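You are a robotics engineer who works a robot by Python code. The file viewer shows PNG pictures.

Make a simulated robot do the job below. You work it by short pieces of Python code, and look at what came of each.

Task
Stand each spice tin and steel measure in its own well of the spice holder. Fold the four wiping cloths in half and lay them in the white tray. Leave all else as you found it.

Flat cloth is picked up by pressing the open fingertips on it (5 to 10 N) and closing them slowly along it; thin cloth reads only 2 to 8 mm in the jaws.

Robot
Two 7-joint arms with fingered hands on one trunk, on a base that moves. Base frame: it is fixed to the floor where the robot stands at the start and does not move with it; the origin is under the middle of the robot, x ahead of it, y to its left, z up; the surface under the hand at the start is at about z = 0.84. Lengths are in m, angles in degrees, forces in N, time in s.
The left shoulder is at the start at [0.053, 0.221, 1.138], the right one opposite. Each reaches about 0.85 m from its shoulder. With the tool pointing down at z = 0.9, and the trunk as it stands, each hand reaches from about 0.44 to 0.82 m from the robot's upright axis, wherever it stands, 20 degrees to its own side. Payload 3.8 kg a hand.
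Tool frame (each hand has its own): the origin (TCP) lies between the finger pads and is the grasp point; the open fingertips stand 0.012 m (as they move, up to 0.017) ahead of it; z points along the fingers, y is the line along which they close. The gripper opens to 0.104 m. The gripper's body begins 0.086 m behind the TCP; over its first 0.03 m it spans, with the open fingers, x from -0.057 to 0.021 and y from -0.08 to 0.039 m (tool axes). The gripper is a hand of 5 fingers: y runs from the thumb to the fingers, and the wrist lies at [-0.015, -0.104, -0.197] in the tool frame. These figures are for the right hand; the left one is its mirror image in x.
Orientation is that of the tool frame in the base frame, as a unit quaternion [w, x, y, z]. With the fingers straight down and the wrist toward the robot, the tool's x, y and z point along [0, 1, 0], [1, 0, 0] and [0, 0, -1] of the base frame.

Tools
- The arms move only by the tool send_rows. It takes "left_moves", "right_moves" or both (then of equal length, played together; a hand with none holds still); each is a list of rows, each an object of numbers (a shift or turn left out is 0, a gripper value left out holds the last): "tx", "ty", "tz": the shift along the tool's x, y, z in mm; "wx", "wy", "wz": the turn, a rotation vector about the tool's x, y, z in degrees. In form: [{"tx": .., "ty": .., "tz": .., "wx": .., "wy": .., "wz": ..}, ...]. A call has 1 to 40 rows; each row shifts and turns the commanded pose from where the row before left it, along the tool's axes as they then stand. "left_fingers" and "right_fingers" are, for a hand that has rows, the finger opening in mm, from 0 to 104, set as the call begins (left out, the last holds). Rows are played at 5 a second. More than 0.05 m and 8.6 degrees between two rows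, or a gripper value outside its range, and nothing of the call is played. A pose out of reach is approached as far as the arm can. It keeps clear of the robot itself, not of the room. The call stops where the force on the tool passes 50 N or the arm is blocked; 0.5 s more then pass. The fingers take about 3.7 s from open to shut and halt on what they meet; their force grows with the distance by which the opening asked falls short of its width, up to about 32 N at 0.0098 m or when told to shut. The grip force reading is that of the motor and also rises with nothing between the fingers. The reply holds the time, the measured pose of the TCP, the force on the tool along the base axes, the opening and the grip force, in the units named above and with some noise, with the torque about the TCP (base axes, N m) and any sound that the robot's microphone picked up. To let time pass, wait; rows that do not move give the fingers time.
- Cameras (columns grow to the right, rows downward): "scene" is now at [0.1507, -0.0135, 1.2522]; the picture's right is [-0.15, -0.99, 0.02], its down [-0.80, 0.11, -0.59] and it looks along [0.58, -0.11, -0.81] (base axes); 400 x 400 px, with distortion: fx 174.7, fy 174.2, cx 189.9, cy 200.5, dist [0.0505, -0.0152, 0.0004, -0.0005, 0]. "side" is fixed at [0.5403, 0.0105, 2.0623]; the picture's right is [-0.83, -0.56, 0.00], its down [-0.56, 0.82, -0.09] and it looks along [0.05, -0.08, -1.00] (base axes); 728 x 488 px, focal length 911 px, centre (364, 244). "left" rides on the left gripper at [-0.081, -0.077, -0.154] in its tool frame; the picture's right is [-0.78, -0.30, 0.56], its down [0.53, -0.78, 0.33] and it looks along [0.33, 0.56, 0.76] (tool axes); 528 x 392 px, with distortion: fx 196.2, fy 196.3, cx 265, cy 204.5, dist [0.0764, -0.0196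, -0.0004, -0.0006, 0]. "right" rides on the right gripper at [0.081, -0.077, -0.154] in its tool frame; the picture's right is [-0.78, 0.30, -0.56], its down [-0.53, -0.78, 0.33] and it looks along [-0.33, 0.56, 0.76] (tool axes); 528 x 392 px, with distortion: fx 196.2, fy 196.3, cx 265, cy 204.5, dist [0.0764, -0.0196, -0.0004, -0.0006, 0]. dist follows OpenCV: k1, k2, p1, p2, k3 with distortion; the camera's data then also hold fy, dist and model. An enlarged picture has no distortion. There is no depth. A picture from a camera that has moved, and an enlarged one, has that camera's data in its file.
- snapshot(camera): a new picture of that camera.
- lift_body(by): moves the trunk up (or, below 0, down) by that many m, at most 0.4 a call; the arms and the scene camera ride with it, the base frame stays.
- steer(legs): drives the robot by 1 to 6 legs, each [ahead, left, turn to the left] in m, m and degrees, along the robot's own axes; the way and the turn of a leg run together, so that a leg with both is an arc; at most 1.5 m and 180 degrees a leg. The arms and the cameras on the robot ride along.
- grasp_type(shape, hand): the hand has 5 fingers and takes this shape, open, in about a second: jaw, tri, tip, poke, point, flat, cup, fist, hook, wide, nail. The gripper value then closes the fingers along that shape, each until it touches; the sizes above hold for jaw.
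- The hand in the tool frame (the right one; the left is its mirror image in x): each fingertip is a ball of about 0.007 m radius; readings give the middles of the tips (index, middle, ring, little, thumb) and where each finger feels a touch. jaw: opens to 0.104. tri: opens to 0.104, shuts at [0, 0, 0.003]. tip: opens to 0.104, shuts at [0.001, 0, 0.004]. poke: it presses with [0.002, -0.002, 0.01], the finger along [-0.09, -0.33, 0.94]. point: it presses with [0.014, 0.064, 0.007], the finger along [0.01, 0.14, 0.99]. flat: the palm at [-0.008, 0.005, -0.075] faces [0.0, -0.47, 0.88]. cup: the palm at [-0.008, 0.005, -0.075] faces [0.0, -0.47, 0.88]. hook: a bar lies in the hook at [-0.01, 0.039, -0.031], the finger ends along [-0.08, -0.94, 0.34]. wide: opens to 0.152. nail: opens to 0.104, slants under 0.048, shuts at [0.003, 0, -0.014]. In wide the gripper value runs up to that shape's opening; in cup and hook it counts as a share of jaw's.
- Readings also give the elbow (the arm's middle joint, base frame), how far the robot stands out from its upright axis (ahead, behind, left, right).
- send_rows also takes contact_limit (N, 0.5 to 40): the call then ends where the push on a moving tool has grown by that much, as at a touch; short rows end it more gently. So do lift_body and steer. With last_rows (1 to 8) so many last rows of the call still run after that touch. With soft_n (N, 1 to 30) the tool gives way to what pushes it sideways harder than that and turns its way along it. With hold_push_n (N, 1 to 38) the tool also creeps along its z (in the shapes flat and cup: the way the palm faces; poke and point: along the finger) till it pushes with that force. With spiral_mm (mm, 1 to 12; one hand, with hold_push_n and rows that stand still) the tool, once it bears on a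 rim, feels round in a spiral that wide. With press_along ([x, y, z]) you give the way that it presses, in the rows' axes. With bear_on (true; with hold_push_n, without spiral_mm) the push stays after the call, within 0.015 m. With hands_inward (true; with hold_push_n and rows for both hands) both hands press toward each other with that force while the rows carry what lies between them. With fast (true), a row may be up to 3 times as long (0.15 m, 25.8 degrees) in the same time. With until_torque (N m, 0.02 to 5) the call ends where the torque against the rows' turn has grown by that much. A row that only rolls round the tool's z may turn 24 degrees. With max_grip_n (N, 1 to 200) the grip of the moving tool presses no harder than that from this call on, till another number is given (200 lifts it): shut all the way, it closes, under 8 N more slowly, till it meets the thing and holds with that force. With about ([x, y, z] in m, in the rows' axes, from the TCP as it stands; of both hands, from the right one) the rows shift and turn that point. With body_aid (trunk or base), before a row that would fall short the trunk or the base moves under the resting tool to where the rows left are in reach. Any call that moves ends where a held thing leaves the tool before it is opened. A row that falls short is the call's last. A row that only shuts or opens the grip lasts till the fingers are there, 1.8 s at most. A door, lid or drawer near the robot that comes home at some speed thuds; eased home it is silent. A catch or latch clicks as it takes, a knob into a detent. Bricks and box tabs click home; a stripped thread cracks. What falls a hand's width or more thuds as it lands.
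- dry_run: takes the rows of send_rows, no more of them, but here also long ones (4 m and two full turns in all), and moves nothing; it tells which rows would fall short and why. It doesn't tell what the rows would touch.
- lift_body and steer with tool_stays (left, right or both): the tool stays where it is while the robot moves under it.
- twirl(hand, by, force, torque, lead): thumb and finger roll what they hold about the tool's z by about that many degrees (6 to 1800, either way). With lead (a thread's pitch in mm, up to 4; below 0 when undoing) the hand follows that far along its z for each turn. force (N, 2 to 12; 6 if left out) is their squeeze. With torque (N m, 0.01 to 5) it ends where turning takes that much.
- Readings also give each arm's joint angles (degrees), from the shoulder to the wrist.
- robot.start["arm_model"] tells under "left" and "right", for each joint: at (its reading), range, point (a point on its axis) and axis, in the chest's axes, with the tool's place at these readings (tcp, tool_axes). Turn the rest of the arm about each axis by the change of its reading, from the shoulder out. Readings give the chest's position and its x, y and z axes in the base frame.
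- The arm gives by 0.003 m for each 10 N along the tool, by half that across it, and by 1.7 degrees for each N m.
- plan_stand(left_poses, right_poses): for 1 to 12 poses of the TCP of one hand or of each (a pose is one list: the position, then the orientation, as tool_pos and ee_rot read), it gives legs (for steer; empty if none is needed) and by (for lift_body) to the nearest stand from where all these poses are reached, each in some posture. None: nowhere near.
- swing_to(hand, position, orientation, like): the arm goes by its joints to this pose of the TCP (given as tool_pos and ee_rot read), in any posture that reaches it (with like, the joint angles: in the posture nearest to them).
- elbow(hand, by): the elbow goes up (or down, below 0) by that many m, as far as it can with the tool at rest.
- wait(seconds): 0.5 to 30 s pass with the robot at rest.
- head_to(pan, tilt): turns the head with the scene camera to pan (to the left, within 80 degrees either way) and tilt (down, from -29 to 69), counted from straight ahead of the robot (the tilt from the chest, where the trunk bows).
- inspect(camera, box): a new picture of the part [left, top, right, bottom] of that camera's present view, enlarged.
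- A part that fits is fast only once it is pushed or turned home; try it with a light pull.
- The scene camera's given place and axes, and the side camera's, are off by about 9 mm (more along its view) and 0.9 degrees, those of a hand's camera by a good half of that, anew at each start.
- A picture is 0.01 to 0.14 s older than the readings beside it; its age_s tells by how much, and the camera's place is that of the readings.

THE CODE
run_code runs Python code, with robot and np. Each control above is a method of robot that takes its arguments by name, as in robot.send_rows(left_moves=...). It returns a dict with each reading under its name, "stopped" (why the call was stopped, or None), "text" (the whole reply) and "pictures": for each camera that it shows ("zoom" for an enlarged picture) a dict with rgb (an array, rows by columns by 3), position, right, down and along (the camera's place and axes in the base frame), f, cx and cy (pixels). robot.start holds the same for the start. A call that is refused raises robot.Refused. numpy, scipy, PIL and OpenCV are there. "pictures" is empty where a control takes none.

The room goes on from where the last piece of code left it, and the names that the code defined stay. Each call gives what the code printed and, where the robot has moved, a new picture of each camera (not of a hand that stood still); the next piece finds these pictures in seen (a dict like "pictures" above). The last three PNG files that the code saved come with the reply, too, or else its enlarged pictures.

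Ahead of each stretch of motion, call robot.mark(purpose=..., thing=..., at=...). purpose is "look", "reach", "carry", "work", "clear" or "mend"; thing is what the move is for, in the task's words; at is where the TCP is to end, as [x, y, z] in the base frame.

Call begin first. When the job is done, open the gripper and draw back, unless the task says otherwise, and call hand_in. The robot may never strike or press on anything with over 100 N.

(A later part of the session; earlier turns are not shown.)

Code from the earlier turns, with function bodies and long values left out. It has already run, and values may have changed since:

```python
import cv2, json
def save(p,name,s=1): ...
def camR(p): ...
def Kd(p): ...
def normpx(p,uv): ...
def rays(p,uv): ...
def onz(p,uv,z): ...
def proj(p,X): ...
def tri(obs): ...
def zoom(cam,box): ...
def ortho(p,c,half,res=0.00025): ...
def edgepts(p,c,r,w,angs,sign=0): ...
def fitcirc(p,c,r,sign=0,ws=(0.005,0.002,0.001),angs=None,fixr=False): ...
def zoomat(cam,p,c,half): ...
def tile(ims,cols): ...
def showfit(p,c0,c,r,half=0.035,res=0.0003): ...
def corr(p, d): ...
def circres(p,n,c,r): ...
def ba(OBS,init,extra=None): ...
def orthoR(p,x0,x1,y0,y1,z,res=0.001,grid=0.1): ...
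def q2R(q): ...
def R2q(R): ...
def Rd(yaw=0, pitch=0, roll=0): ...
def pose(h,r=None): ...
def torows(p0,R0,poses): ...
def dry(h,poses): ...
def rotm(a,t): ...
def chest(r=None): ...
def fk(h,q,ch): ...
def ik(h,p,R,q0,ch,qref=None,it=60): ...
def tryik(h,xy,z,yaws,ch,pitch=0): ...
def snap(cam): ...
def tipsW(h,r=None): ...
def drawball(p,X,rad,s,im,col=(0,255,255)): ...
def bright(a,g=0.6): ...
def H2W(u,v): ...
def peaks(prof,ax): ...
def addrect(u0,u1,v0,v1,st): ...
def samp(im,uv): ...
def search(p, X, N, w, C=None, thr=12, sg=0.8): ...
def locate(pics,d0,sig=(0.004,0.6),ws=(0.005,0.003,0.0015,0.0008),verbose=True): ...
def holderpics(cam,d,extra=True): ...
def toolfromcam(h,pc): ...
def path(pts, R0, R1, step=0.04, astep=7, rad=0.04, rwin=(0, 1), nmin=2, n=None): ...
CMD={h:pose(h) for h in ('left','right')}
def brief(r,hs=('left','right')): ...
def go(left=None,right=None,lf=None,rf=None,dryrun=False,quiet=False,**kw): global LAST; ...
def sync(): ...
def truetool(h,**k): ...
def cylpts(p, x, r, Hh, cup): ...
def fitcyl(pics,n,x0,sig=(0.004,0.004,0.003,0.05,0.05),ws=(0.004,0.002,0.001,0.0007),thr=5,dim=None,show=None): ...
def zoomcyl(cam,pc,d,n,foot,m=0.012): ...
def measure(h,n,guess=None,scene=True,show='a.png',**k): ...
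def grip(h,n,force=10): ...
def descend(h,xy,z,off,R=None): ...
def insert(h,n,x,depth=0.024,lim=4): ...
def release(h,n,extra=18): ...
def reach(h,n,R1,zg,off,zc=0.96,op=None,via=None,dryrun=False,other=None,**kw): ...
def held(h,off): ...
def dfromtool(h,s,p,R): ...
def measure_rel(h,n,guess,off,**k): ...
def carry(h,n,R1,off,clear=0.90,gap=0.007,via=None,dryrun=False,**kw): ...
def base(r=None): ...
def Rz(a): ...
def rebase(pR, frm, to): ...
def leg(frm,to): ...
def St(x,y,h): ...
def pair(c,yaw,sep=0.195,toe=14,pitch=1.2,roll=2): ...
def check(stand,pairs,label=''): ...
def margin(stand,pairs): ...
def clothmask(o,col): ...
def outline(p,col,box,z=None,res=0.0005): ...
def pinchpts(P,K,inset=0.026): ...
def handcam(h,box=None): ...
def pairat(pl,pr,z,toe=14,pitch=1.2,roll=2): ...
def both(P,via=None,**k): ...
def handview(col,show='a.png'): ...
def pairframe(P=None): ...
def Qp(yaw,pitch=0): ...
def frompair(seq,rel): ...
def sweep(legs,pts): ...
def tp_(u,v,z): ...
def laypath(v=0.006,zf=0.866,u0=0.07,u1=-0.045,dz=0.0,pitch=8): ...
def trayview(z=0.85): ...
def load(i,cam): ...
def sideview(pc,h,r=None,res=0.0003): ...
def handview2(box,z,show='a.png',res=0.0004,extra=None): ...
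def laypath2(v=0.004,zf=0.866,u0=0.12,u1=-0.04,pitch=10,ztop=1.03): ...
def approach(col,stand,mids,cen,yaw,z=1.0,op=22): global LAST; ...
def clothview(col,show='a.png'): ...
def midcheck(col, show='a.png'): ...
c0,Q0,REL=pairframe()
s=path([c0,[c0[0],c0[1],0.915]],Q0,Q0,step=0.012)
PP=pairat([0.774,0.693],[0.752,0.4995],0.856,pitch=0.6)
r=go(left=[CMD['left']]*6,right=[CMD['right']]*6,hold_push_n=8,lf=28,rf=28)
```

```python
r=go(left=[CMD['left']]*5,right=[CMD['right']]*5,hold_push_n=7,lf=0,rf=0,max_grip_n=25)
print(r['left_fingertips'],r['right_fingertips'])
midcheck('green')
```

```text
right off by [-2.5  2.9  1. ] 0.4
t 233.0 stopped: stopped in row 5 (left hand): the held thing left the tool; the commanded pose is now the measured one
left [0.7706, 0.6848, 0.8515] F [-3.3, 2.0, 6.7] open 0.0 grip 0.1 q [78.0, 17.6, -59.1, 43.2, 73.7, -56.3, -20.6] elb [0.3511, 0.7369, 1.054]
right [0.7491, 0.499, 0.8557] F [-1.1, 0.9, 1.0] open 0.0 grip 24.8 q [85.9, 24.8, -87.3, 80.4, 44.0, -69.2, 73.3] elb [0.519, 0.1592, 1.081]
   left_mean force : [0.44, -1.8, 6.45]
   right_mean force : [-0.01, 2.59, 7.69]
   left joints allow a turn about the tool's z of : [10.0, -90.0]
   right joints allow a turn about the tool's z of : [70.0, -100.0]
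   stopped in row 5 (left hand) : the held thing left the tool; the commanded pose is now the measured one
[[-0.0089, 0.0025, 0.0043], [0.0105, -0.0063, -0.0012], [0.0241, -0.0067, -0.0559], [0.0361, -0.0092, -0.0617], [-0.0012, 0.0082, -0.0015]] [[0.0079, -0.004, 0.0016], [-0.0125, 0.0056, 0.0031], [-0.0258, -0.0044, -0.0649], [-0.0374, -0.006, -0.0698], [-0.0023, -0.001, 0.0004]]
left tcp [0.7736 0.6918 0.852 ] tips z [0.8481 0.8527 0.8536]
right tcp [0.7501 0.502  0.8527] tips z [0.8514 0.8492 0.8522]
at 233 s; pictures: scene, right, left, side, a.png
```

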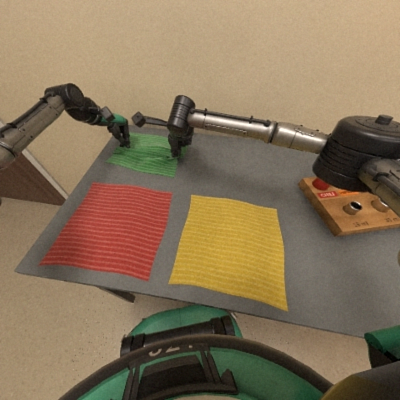

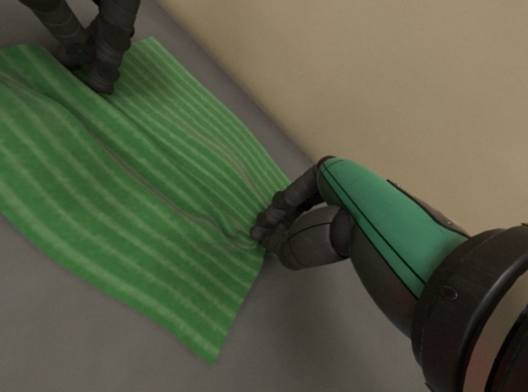

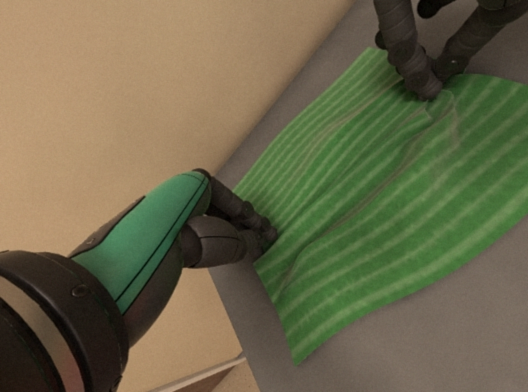

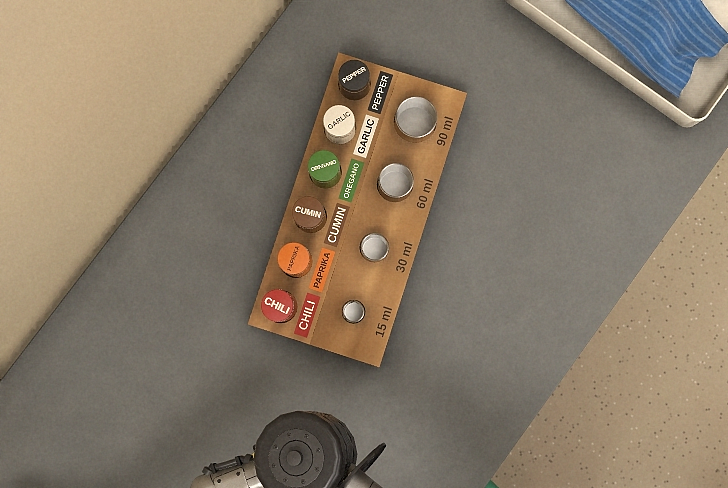

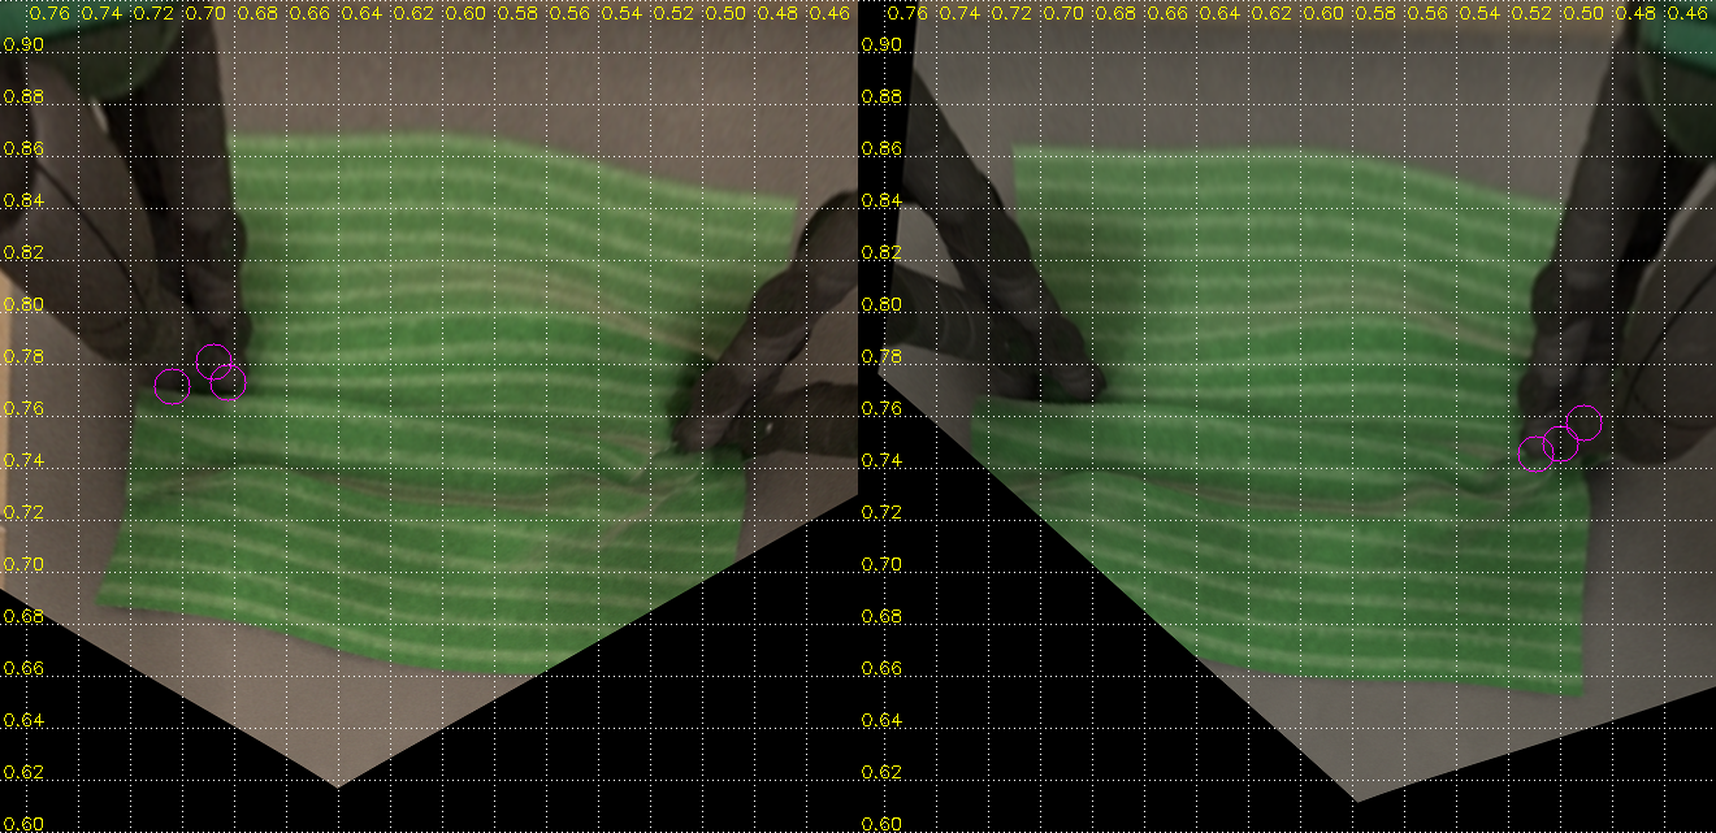

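```python
a=zoom('left',[215,190,325,300]);b=zoom('right',[10,0,160,150]);c=zoom('right',[205,190,315,300]);d=zoom('left',[360,20,490,150])
ims=[cv2.resize(x['rgb'],(600,600)) for x in (a,b,c,d)]
save(tile(ims,2),'a.png')
```

```text
at 235 s; pictures: a.png
```

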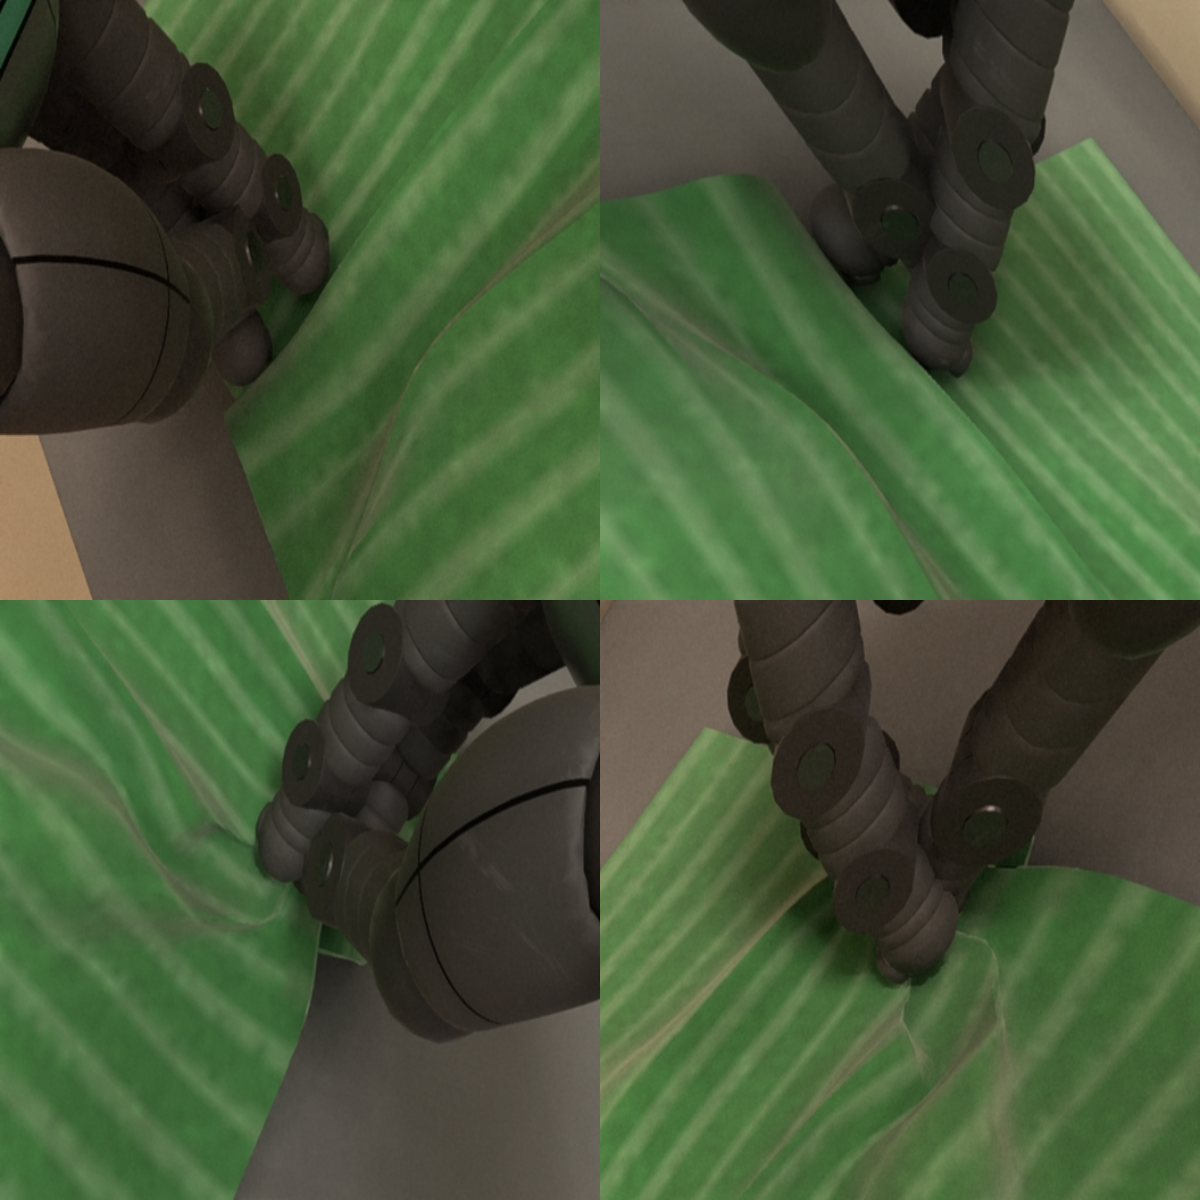

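```python
robot.mark(purpose='mend',thing='green wiping cloth',at=[0.752,0.695,0.875])
PP=pairat([0.752,0.695],[0.750,0.502],0.876,pitch=0.6)
L=path([CMD['left'][0],CMD['left'][0]+[0,0,0.022],PP['left'][0]],CMD['left'][1],CMD['left'][1],n=7,rad=0.012)
R=path([CMD['right'][0],CMD['right'][0]+[0,0,0.022]],CMD['right'][1],CMD['right'][1],n=7)
r=go(left=L,right=R,lf=50,max_grip_n=12)
print(r['left_fingertips'],r['right_fingertips'])
midcheck('green')
a=zoom('left',[200,170,340,310]);b=zoom('right',[0,0,180,180]);c=zoom('right',[195,170,335,310]);d=zoom('left',[340,10,500,170])
save(tile([cv2.resize(x['rgb'],(600,600)) for x in (a,b,c,d)],2),'b.png')
```

```text
left off by [ 1.4 -0.7 -3.2] 0.2
right off by [ 1.1  0.3 -2.4] 0.1
t 237.3 stopped: None
left [0.7504, 0.6873, 0.8723] F [0.3, 0.1, 0.1] open 0.049 grip 0.0 q [76.5, 24.4, -58.8, 55.9, 72.1, -59.5, -14.1] elb [0.3311, 0.7659, 1.051]
right [0.7502, 0.4993, 0.8753] F [0.0, 0.4, -0.4] open 0.0 grip 11.6 q [87.3, 25.2, -85.9, 81.5, 45.2, -71.3, 72.3] elb [0.521, 0.158, 1.088]
   left joints allow a turn about the tool's z of : [30.0, -100.0]
   right joints allow a turn about the tool's z of : [70.0, -100.0]
[[-0.0086, 0.031, 0.0058], [0.008, 0.0319, 0.004], [0.0241, -0.0067, -0.0559], [0.0371, -0.0091, -0.0618], [0.0011, -0.0324, 0.0034]] [[0.0097, -0.0023, 0.0029], [-0.0101, 0.0073, 0.0046], [-0.0258, -0.0044, -0.0649], [-0.0374, -0.006, -0.0698], [-0.0004, 0.0001, 0.0008]]
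left tcp [0.7534 0.6943 0.8728] tips z [0.8676 0.8687 0.8691]
right tcp [0.7512 0.5023 0.8723] tips z [0.8698 0.8674 0.8715]
at 237 s; pictures: scene, right, left, side, a.png, b.png
```

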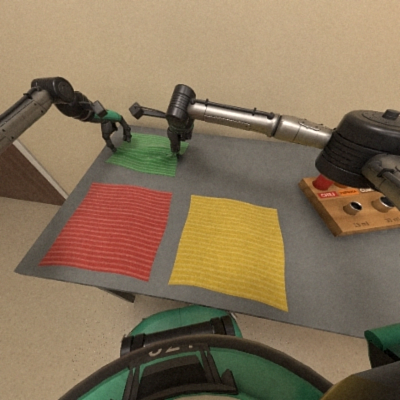

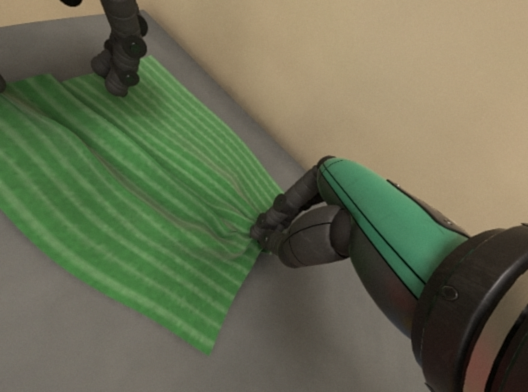

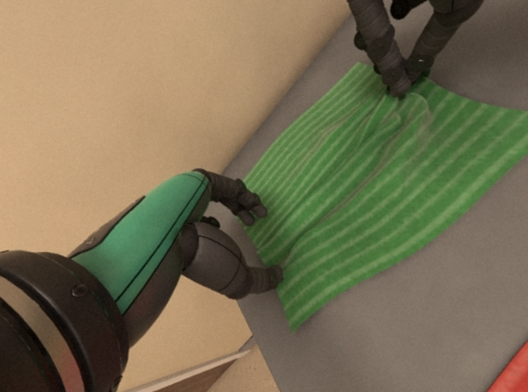

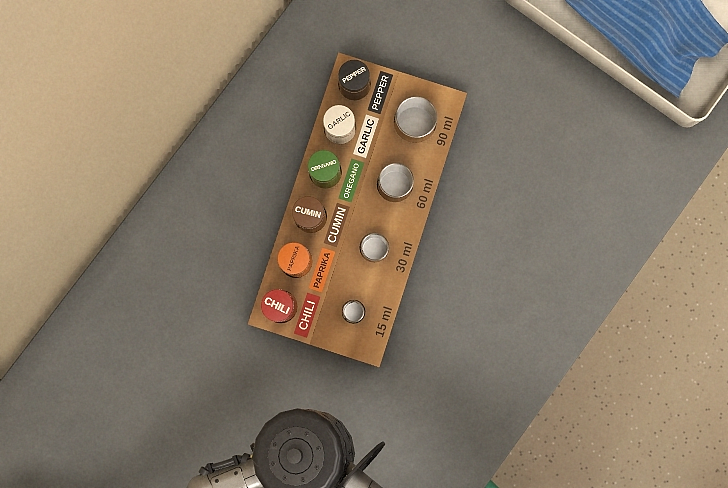

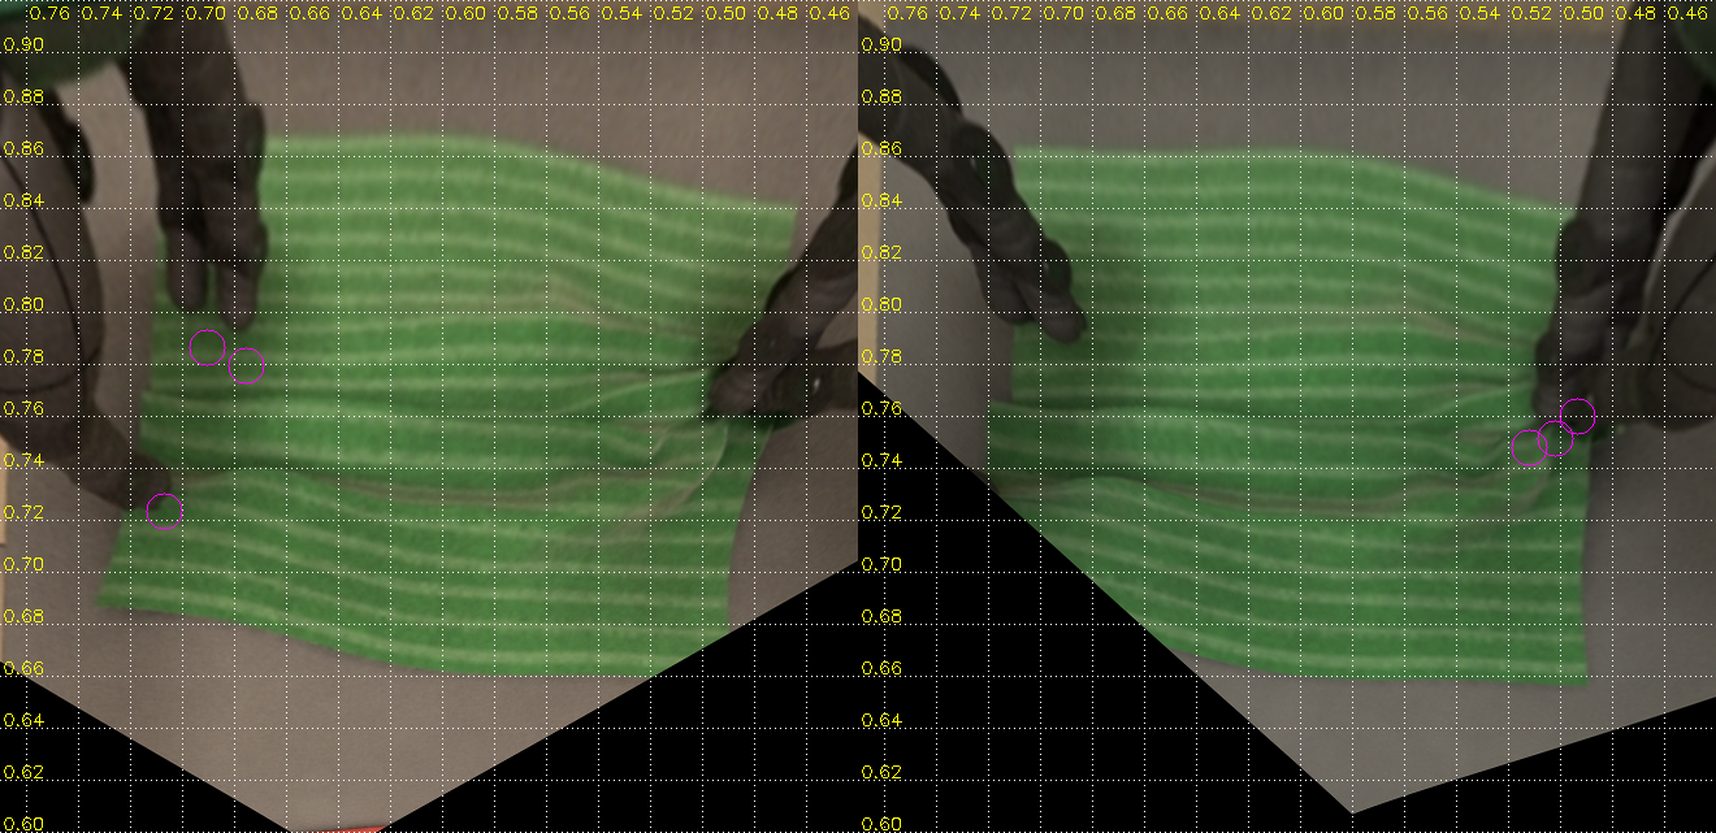

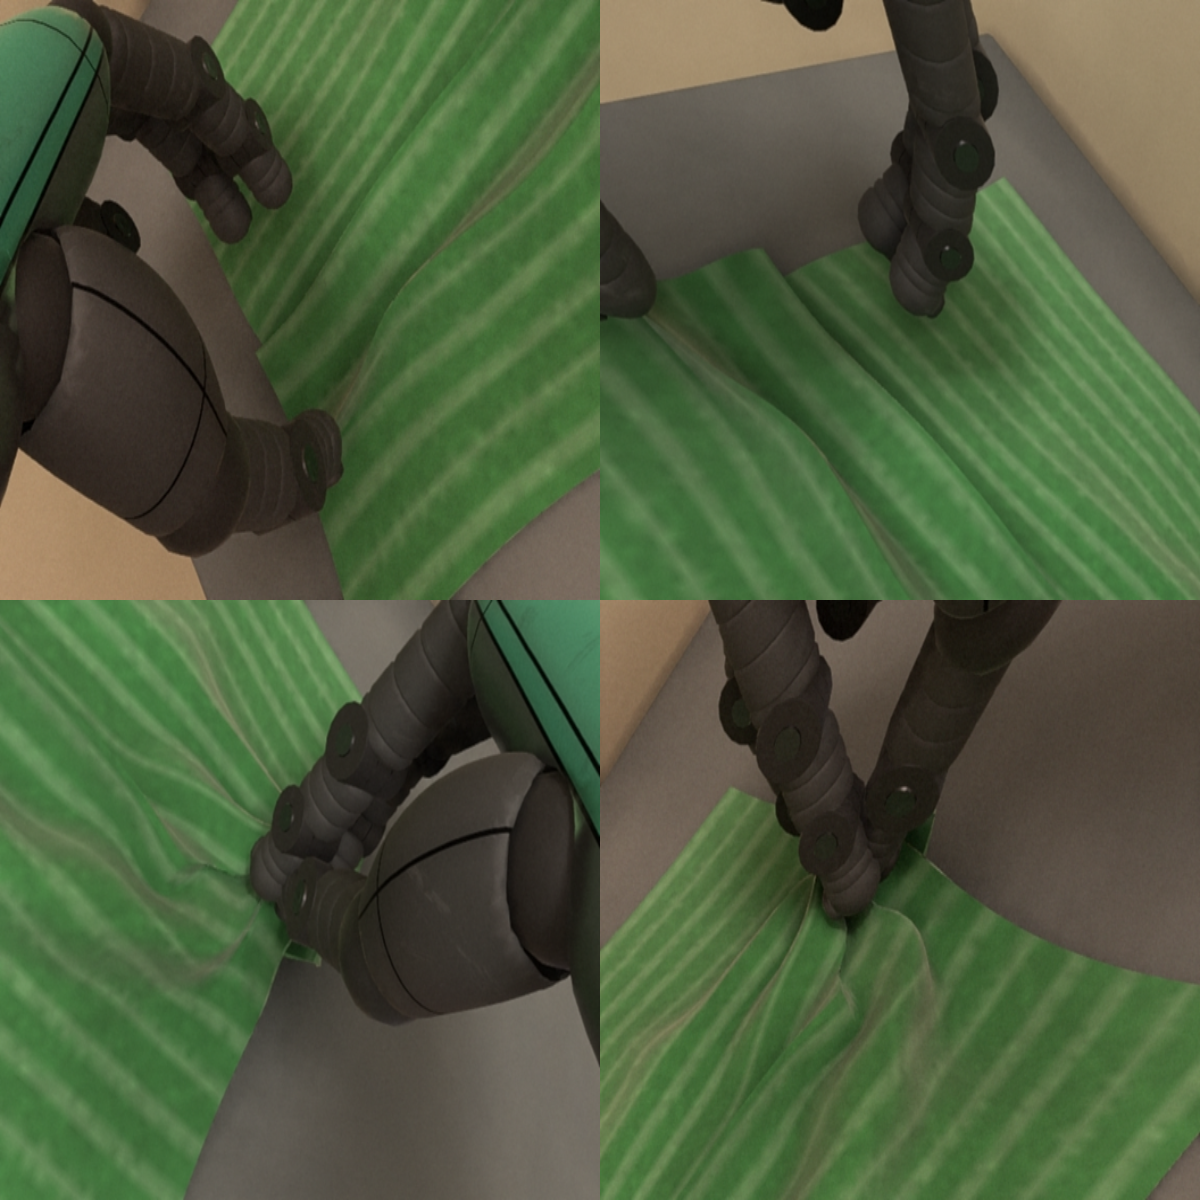

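```python
robot.mark(purpose='mend',thing='green wiping cloth',at=[0.762,0.69,0.853])
PP=pairat([0.7615,0.690],[0.738,0.495],0.857,pitch=0.6)
L=path([CMD['left'][0],PP['left'][0]+[0,0,0.014],PP['left'][0]],CMD['left'][1],PP['left'][1],n=7,rad=0.008)
r=go(left=L,lf=32)
r=go(left=[CMD['left']]*4,hold_push_n=6)
print(r['left_fingertips'])
midcheck('green')
a=zoom('left',[200,170,340,310]);b=zoom('right',[0,0,180,180])
save(tile([cv2.resize(x['rgb'],(600,600)) for x in (a,b)],2),'b.png')
```

```text
t 239.0 stopped: None
left [0.758, 0.683, 0.8564] F [0.2, 0.2, 0.2] open 0.0323 grip 0.3 q [76.0, 21.9, -58.7, 51.9, 72.2, -57.5, -16.8] elb [0.3371, 0.7552, 1.0471]
   left joints allow a turn about the tool's z of : [20.0, -100.0]
left off by [ 0.  -0.7 -4.4] 0.2
t 240.3 stopped: None
left [0.7585, 0.6823, 0.8521] F [-0.6, 0.1, 4.6] open 0.035 grip 7.2 q [75.7, 21.5, -58.7, 51.2, 72.0, -57.1, -17.1] elb [0.337, 0.753, 1.045]
   left_mean force : [-0.19, 0.1, 3.13]
   right_mean force : [-0.38, 0.52, -0.23]
   left joints allow a turn about the tool's z of : [20.0, -90.0]
[[-0.0095, 0.0242, 0.0043], [0.0087, 0.0227, 0.0047], [0.0247, -0.0063, -0.0552], [0.0365, -0.0093, -0.0618], [-0.0001, -0.0237, 0.0018]]
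left tcp [0.7615 0.6893 0.8526] tips z [0.849  0.8479 0.8505]
right tcp [0.7509 0.5013 0.8729] tips z [0.8704 0.868  0.8721]
at 240 s; pictures: scene, left, side, a.png, b.png
```

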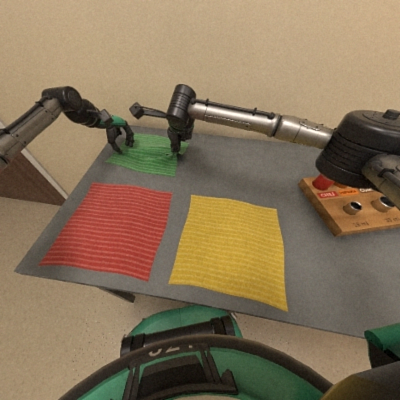

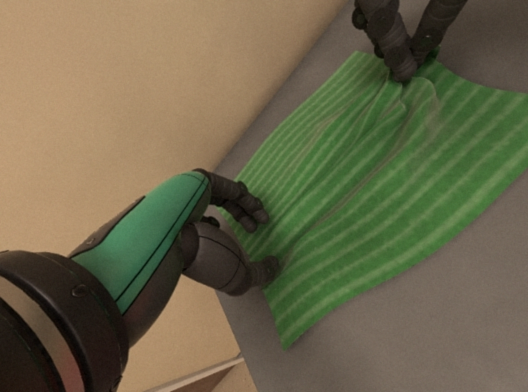

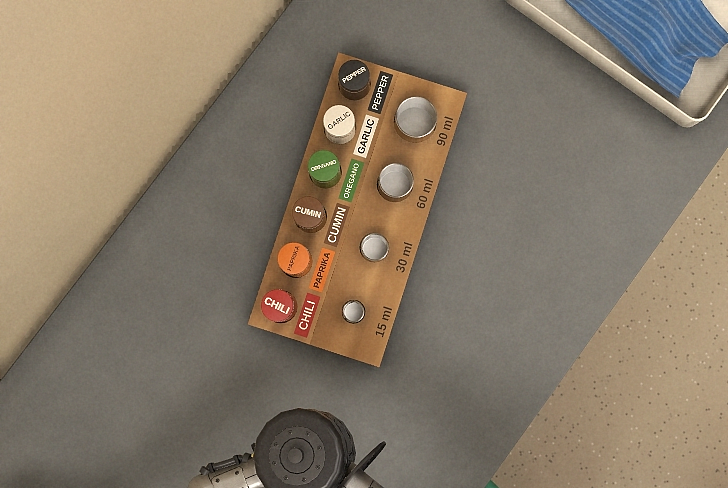

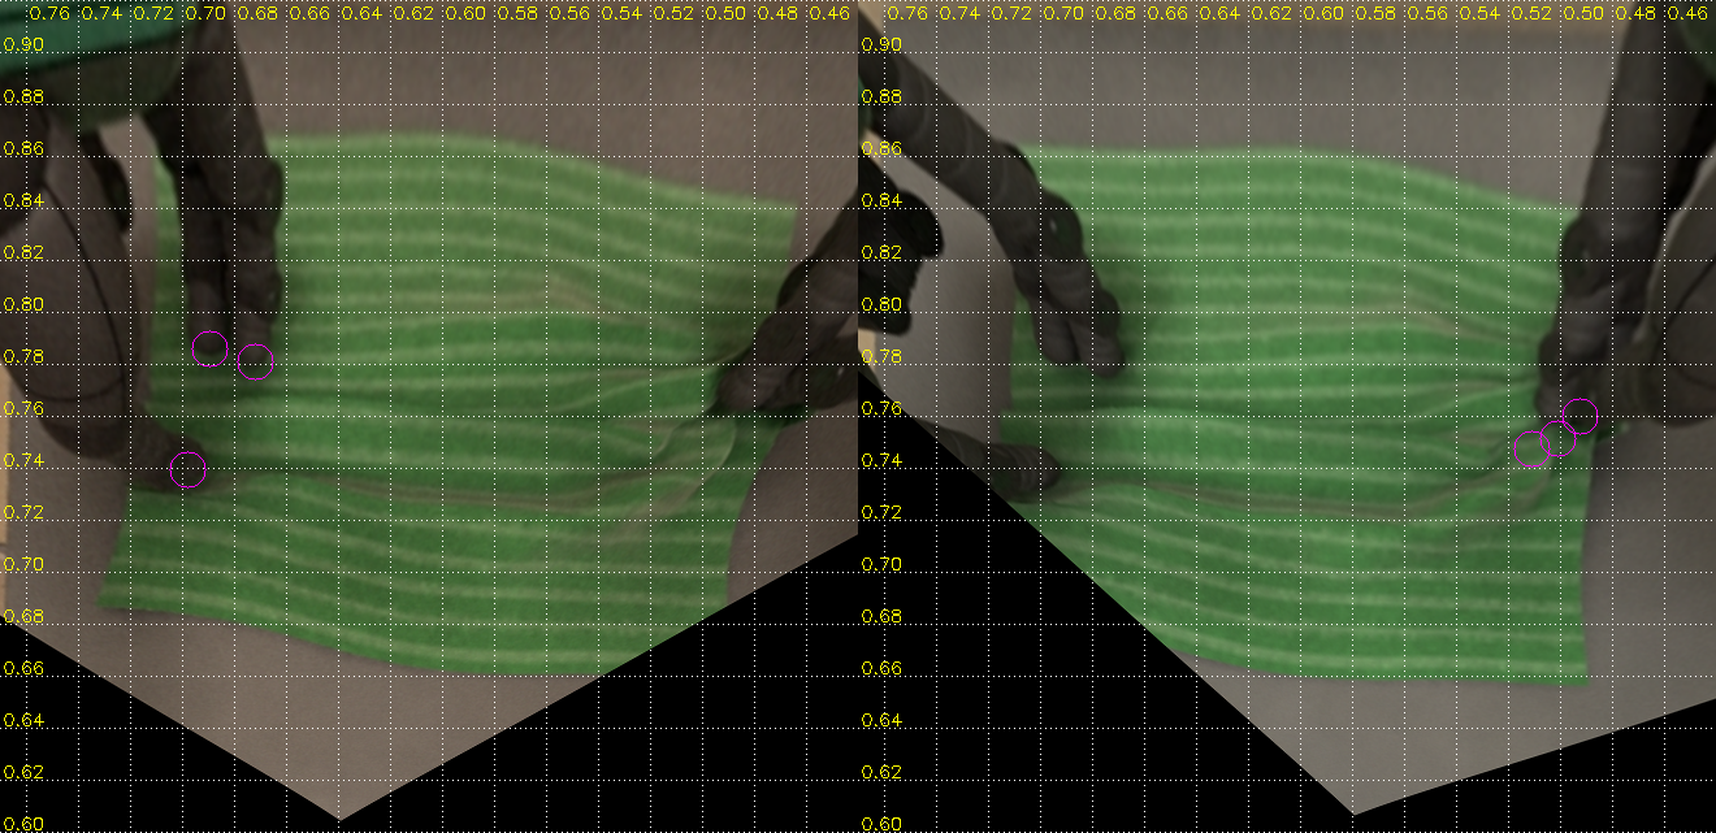

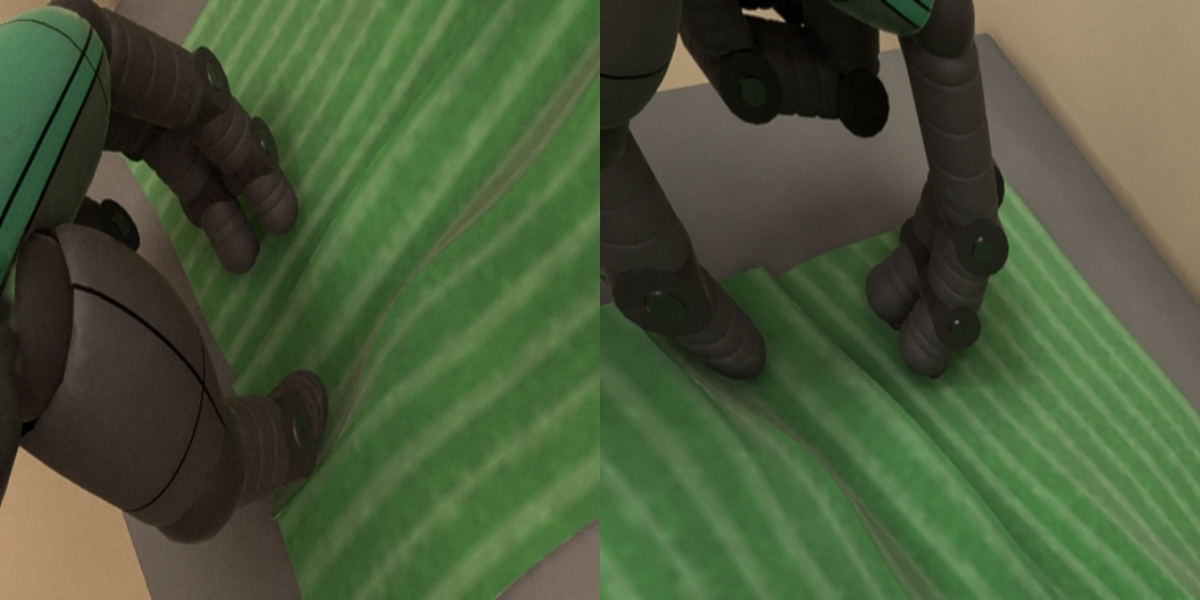

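```python
r=go(left=[CMD['left']]*9,hold_push_n=6,lf=0,max_grip_n=10)
print(r['left_fingertips'])
midcheck('green')
a=zoom('left',[200,170,340,310]);b=zoom('right',[0,0,180,180])
save(tile([cv2.resize(x['rgb'],(600,600)) for x in (a,b)],2),'b.png')
```

```text
left off by [ 1.3 -0.8 -1.6] 0.4
t 242.6 stopped: None
left [0.7598, 0.6815, 0.8505] F [3.7, -0.5, 5.6] open 0.0088 grip 10.1 q [75.4, 21.4, -58.6, 51.2, 72.0, -56.4, -17.4] elb [0.3367, 0.753, 1.0441]
   left_mean force : [0.78, 0.44, 4.97]
   right_mean force : [-0.44, 0.53, -0.32]
   left joints allow a turn about the tool's z of : [20.0, -90.0]
[[-0.0081, 0.0081, 0.0016], [0.0092, 0.0072, 0.0019], [0.0251, -0.0042, -0.0668], [0.0366, -0.0061, -0.0711], [-0.0009, -0.0008, -0.0012]]
left tcp [0.7628 0.6885 0.851 ] tips z [0.8499 0.8489 0.8522]
right tcp [0.7511 0.5014 0.8727] tips z [0.8702 0.8678 0.8719]
at 243 s; pictures: scene, left, side, a.png, b.png
```

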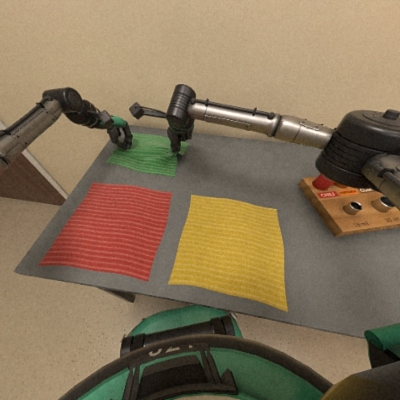

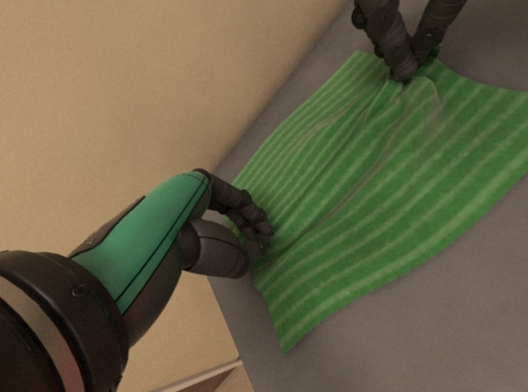

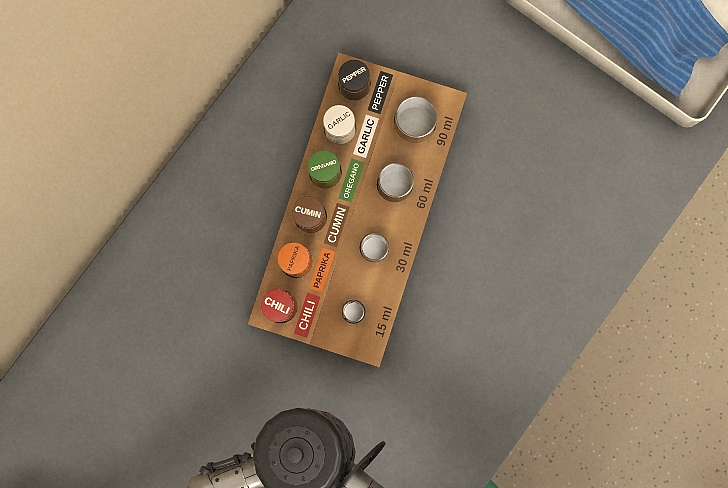

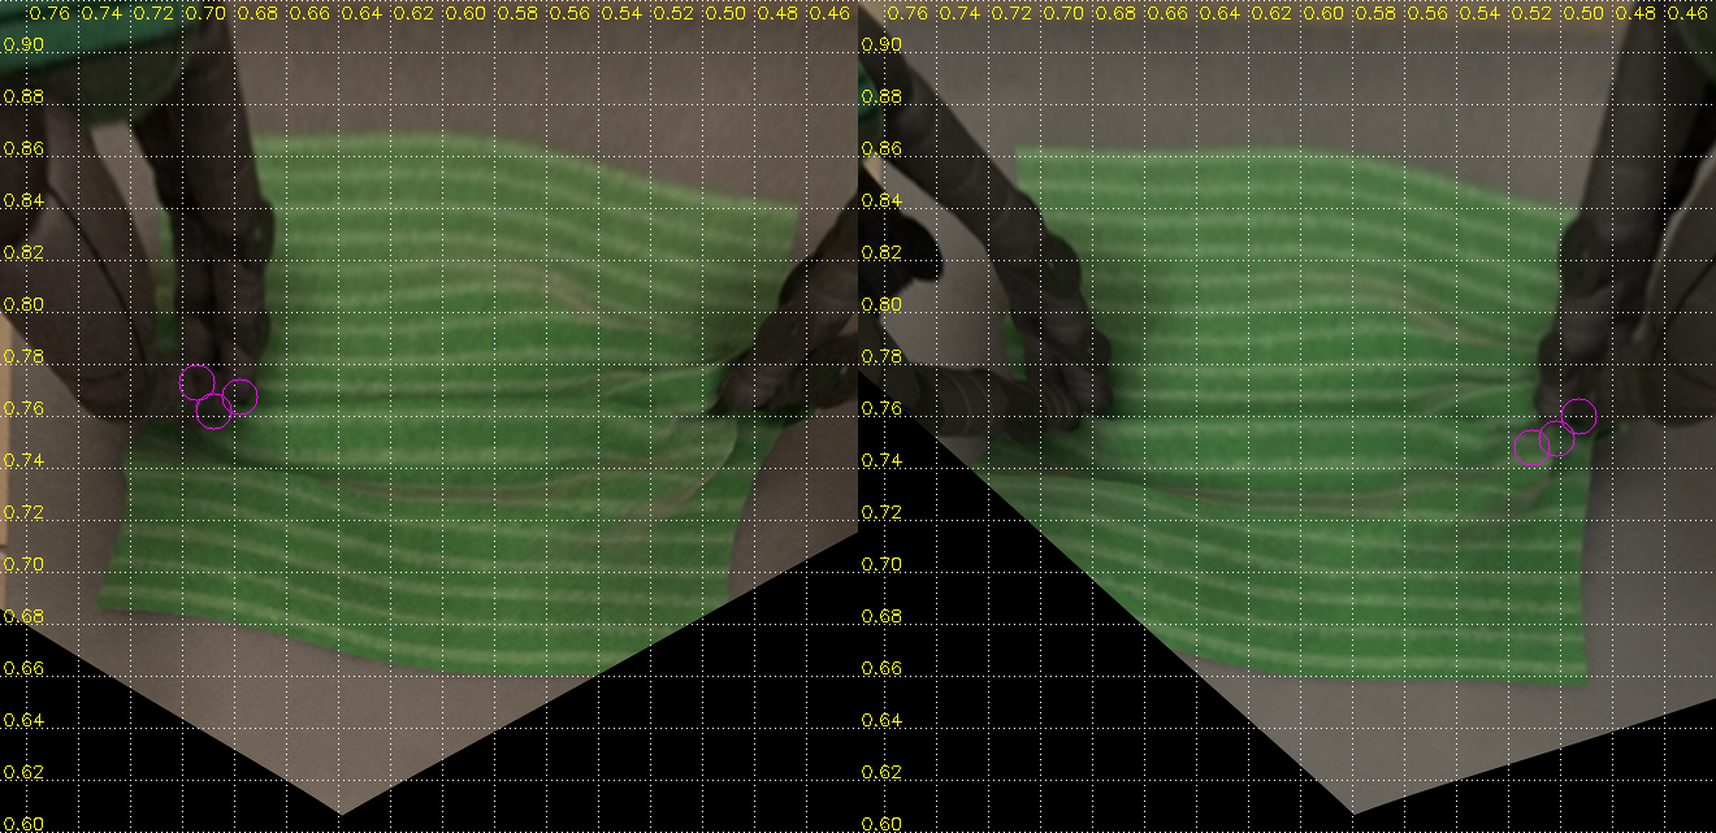

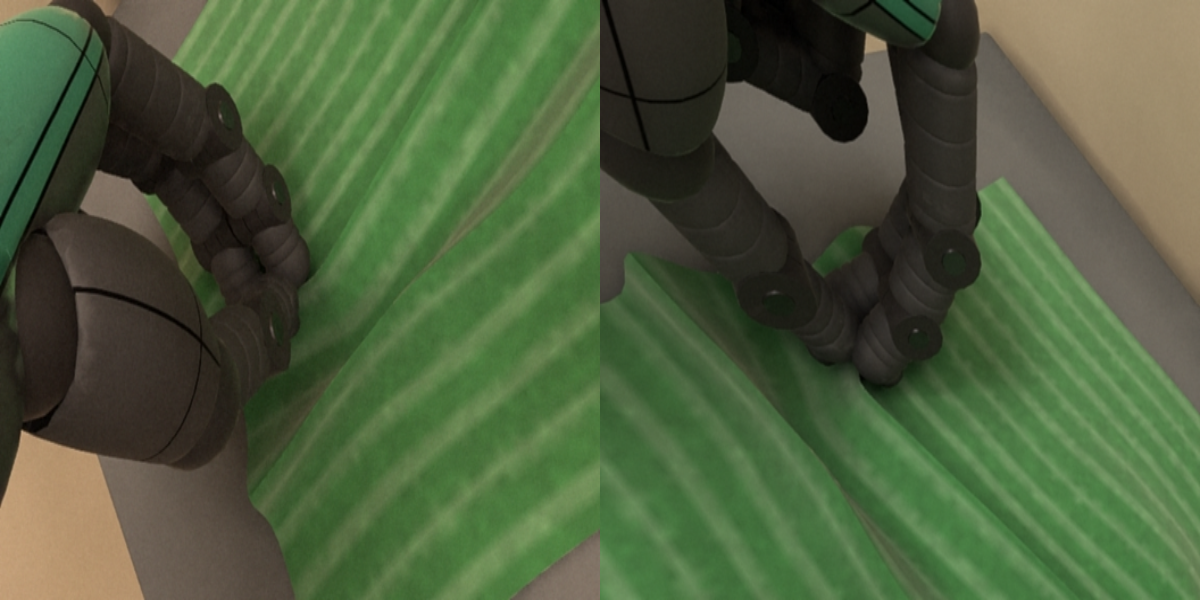

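```python
L=path([CMD['left'][0],CMD['left'][0]+[0,0,0.025]],CMD['left'][1],CMD['left'][1],n=5)
r=go(left=L)
print(r['left_fingertips'])
midcheck('green')
a=zoom('left',[200,170,340,310]);b=zoom('right',[0,0,180,180])
save(tile([cv2.resize(x['rgb'],(600,600)) for x in (a,b)],2),'b.png')
```

```text
left off by [-1.1  1.3 -6.7] 0.4
t 244.1 stopped: stopped in row 4 (left hand): the held thing left the tool; the commanded pose is now the measured one
left [0.7587, 0.6828, 0.8688] F [0.2, 0.4, -0.1] open 0.0 grip 2.3 q [76.8, 22.0, -58.1, 52.4, 71.9, -58.9, -16.3] elb [0.338, 0.7559, 1.0508]
   left joints allow a turn about the tool's z of : [20.0, -100.0]
   stopped in row 4 (left hand) : the held thing left the tool; the commanded pose is now the measured one
[[-0.0087, 0.008, 0.0046], [0.0081, 0.0043, 0.0038], [0.0253, -0.0064, -0.0557], [0.0363, -0.0091, -0.0618], [0.0004, -0.0072, 0.0029]]
left tcp [0.7617 0.6898 0.8693] tips z [0.8652 0.8652 0.8663]
right tcp [0.7512 0.5017 0.8726] tips z [0.8701 0.8677 0.8718]
at 244 s; pictures: scene, left, side, a.png, b.png
```

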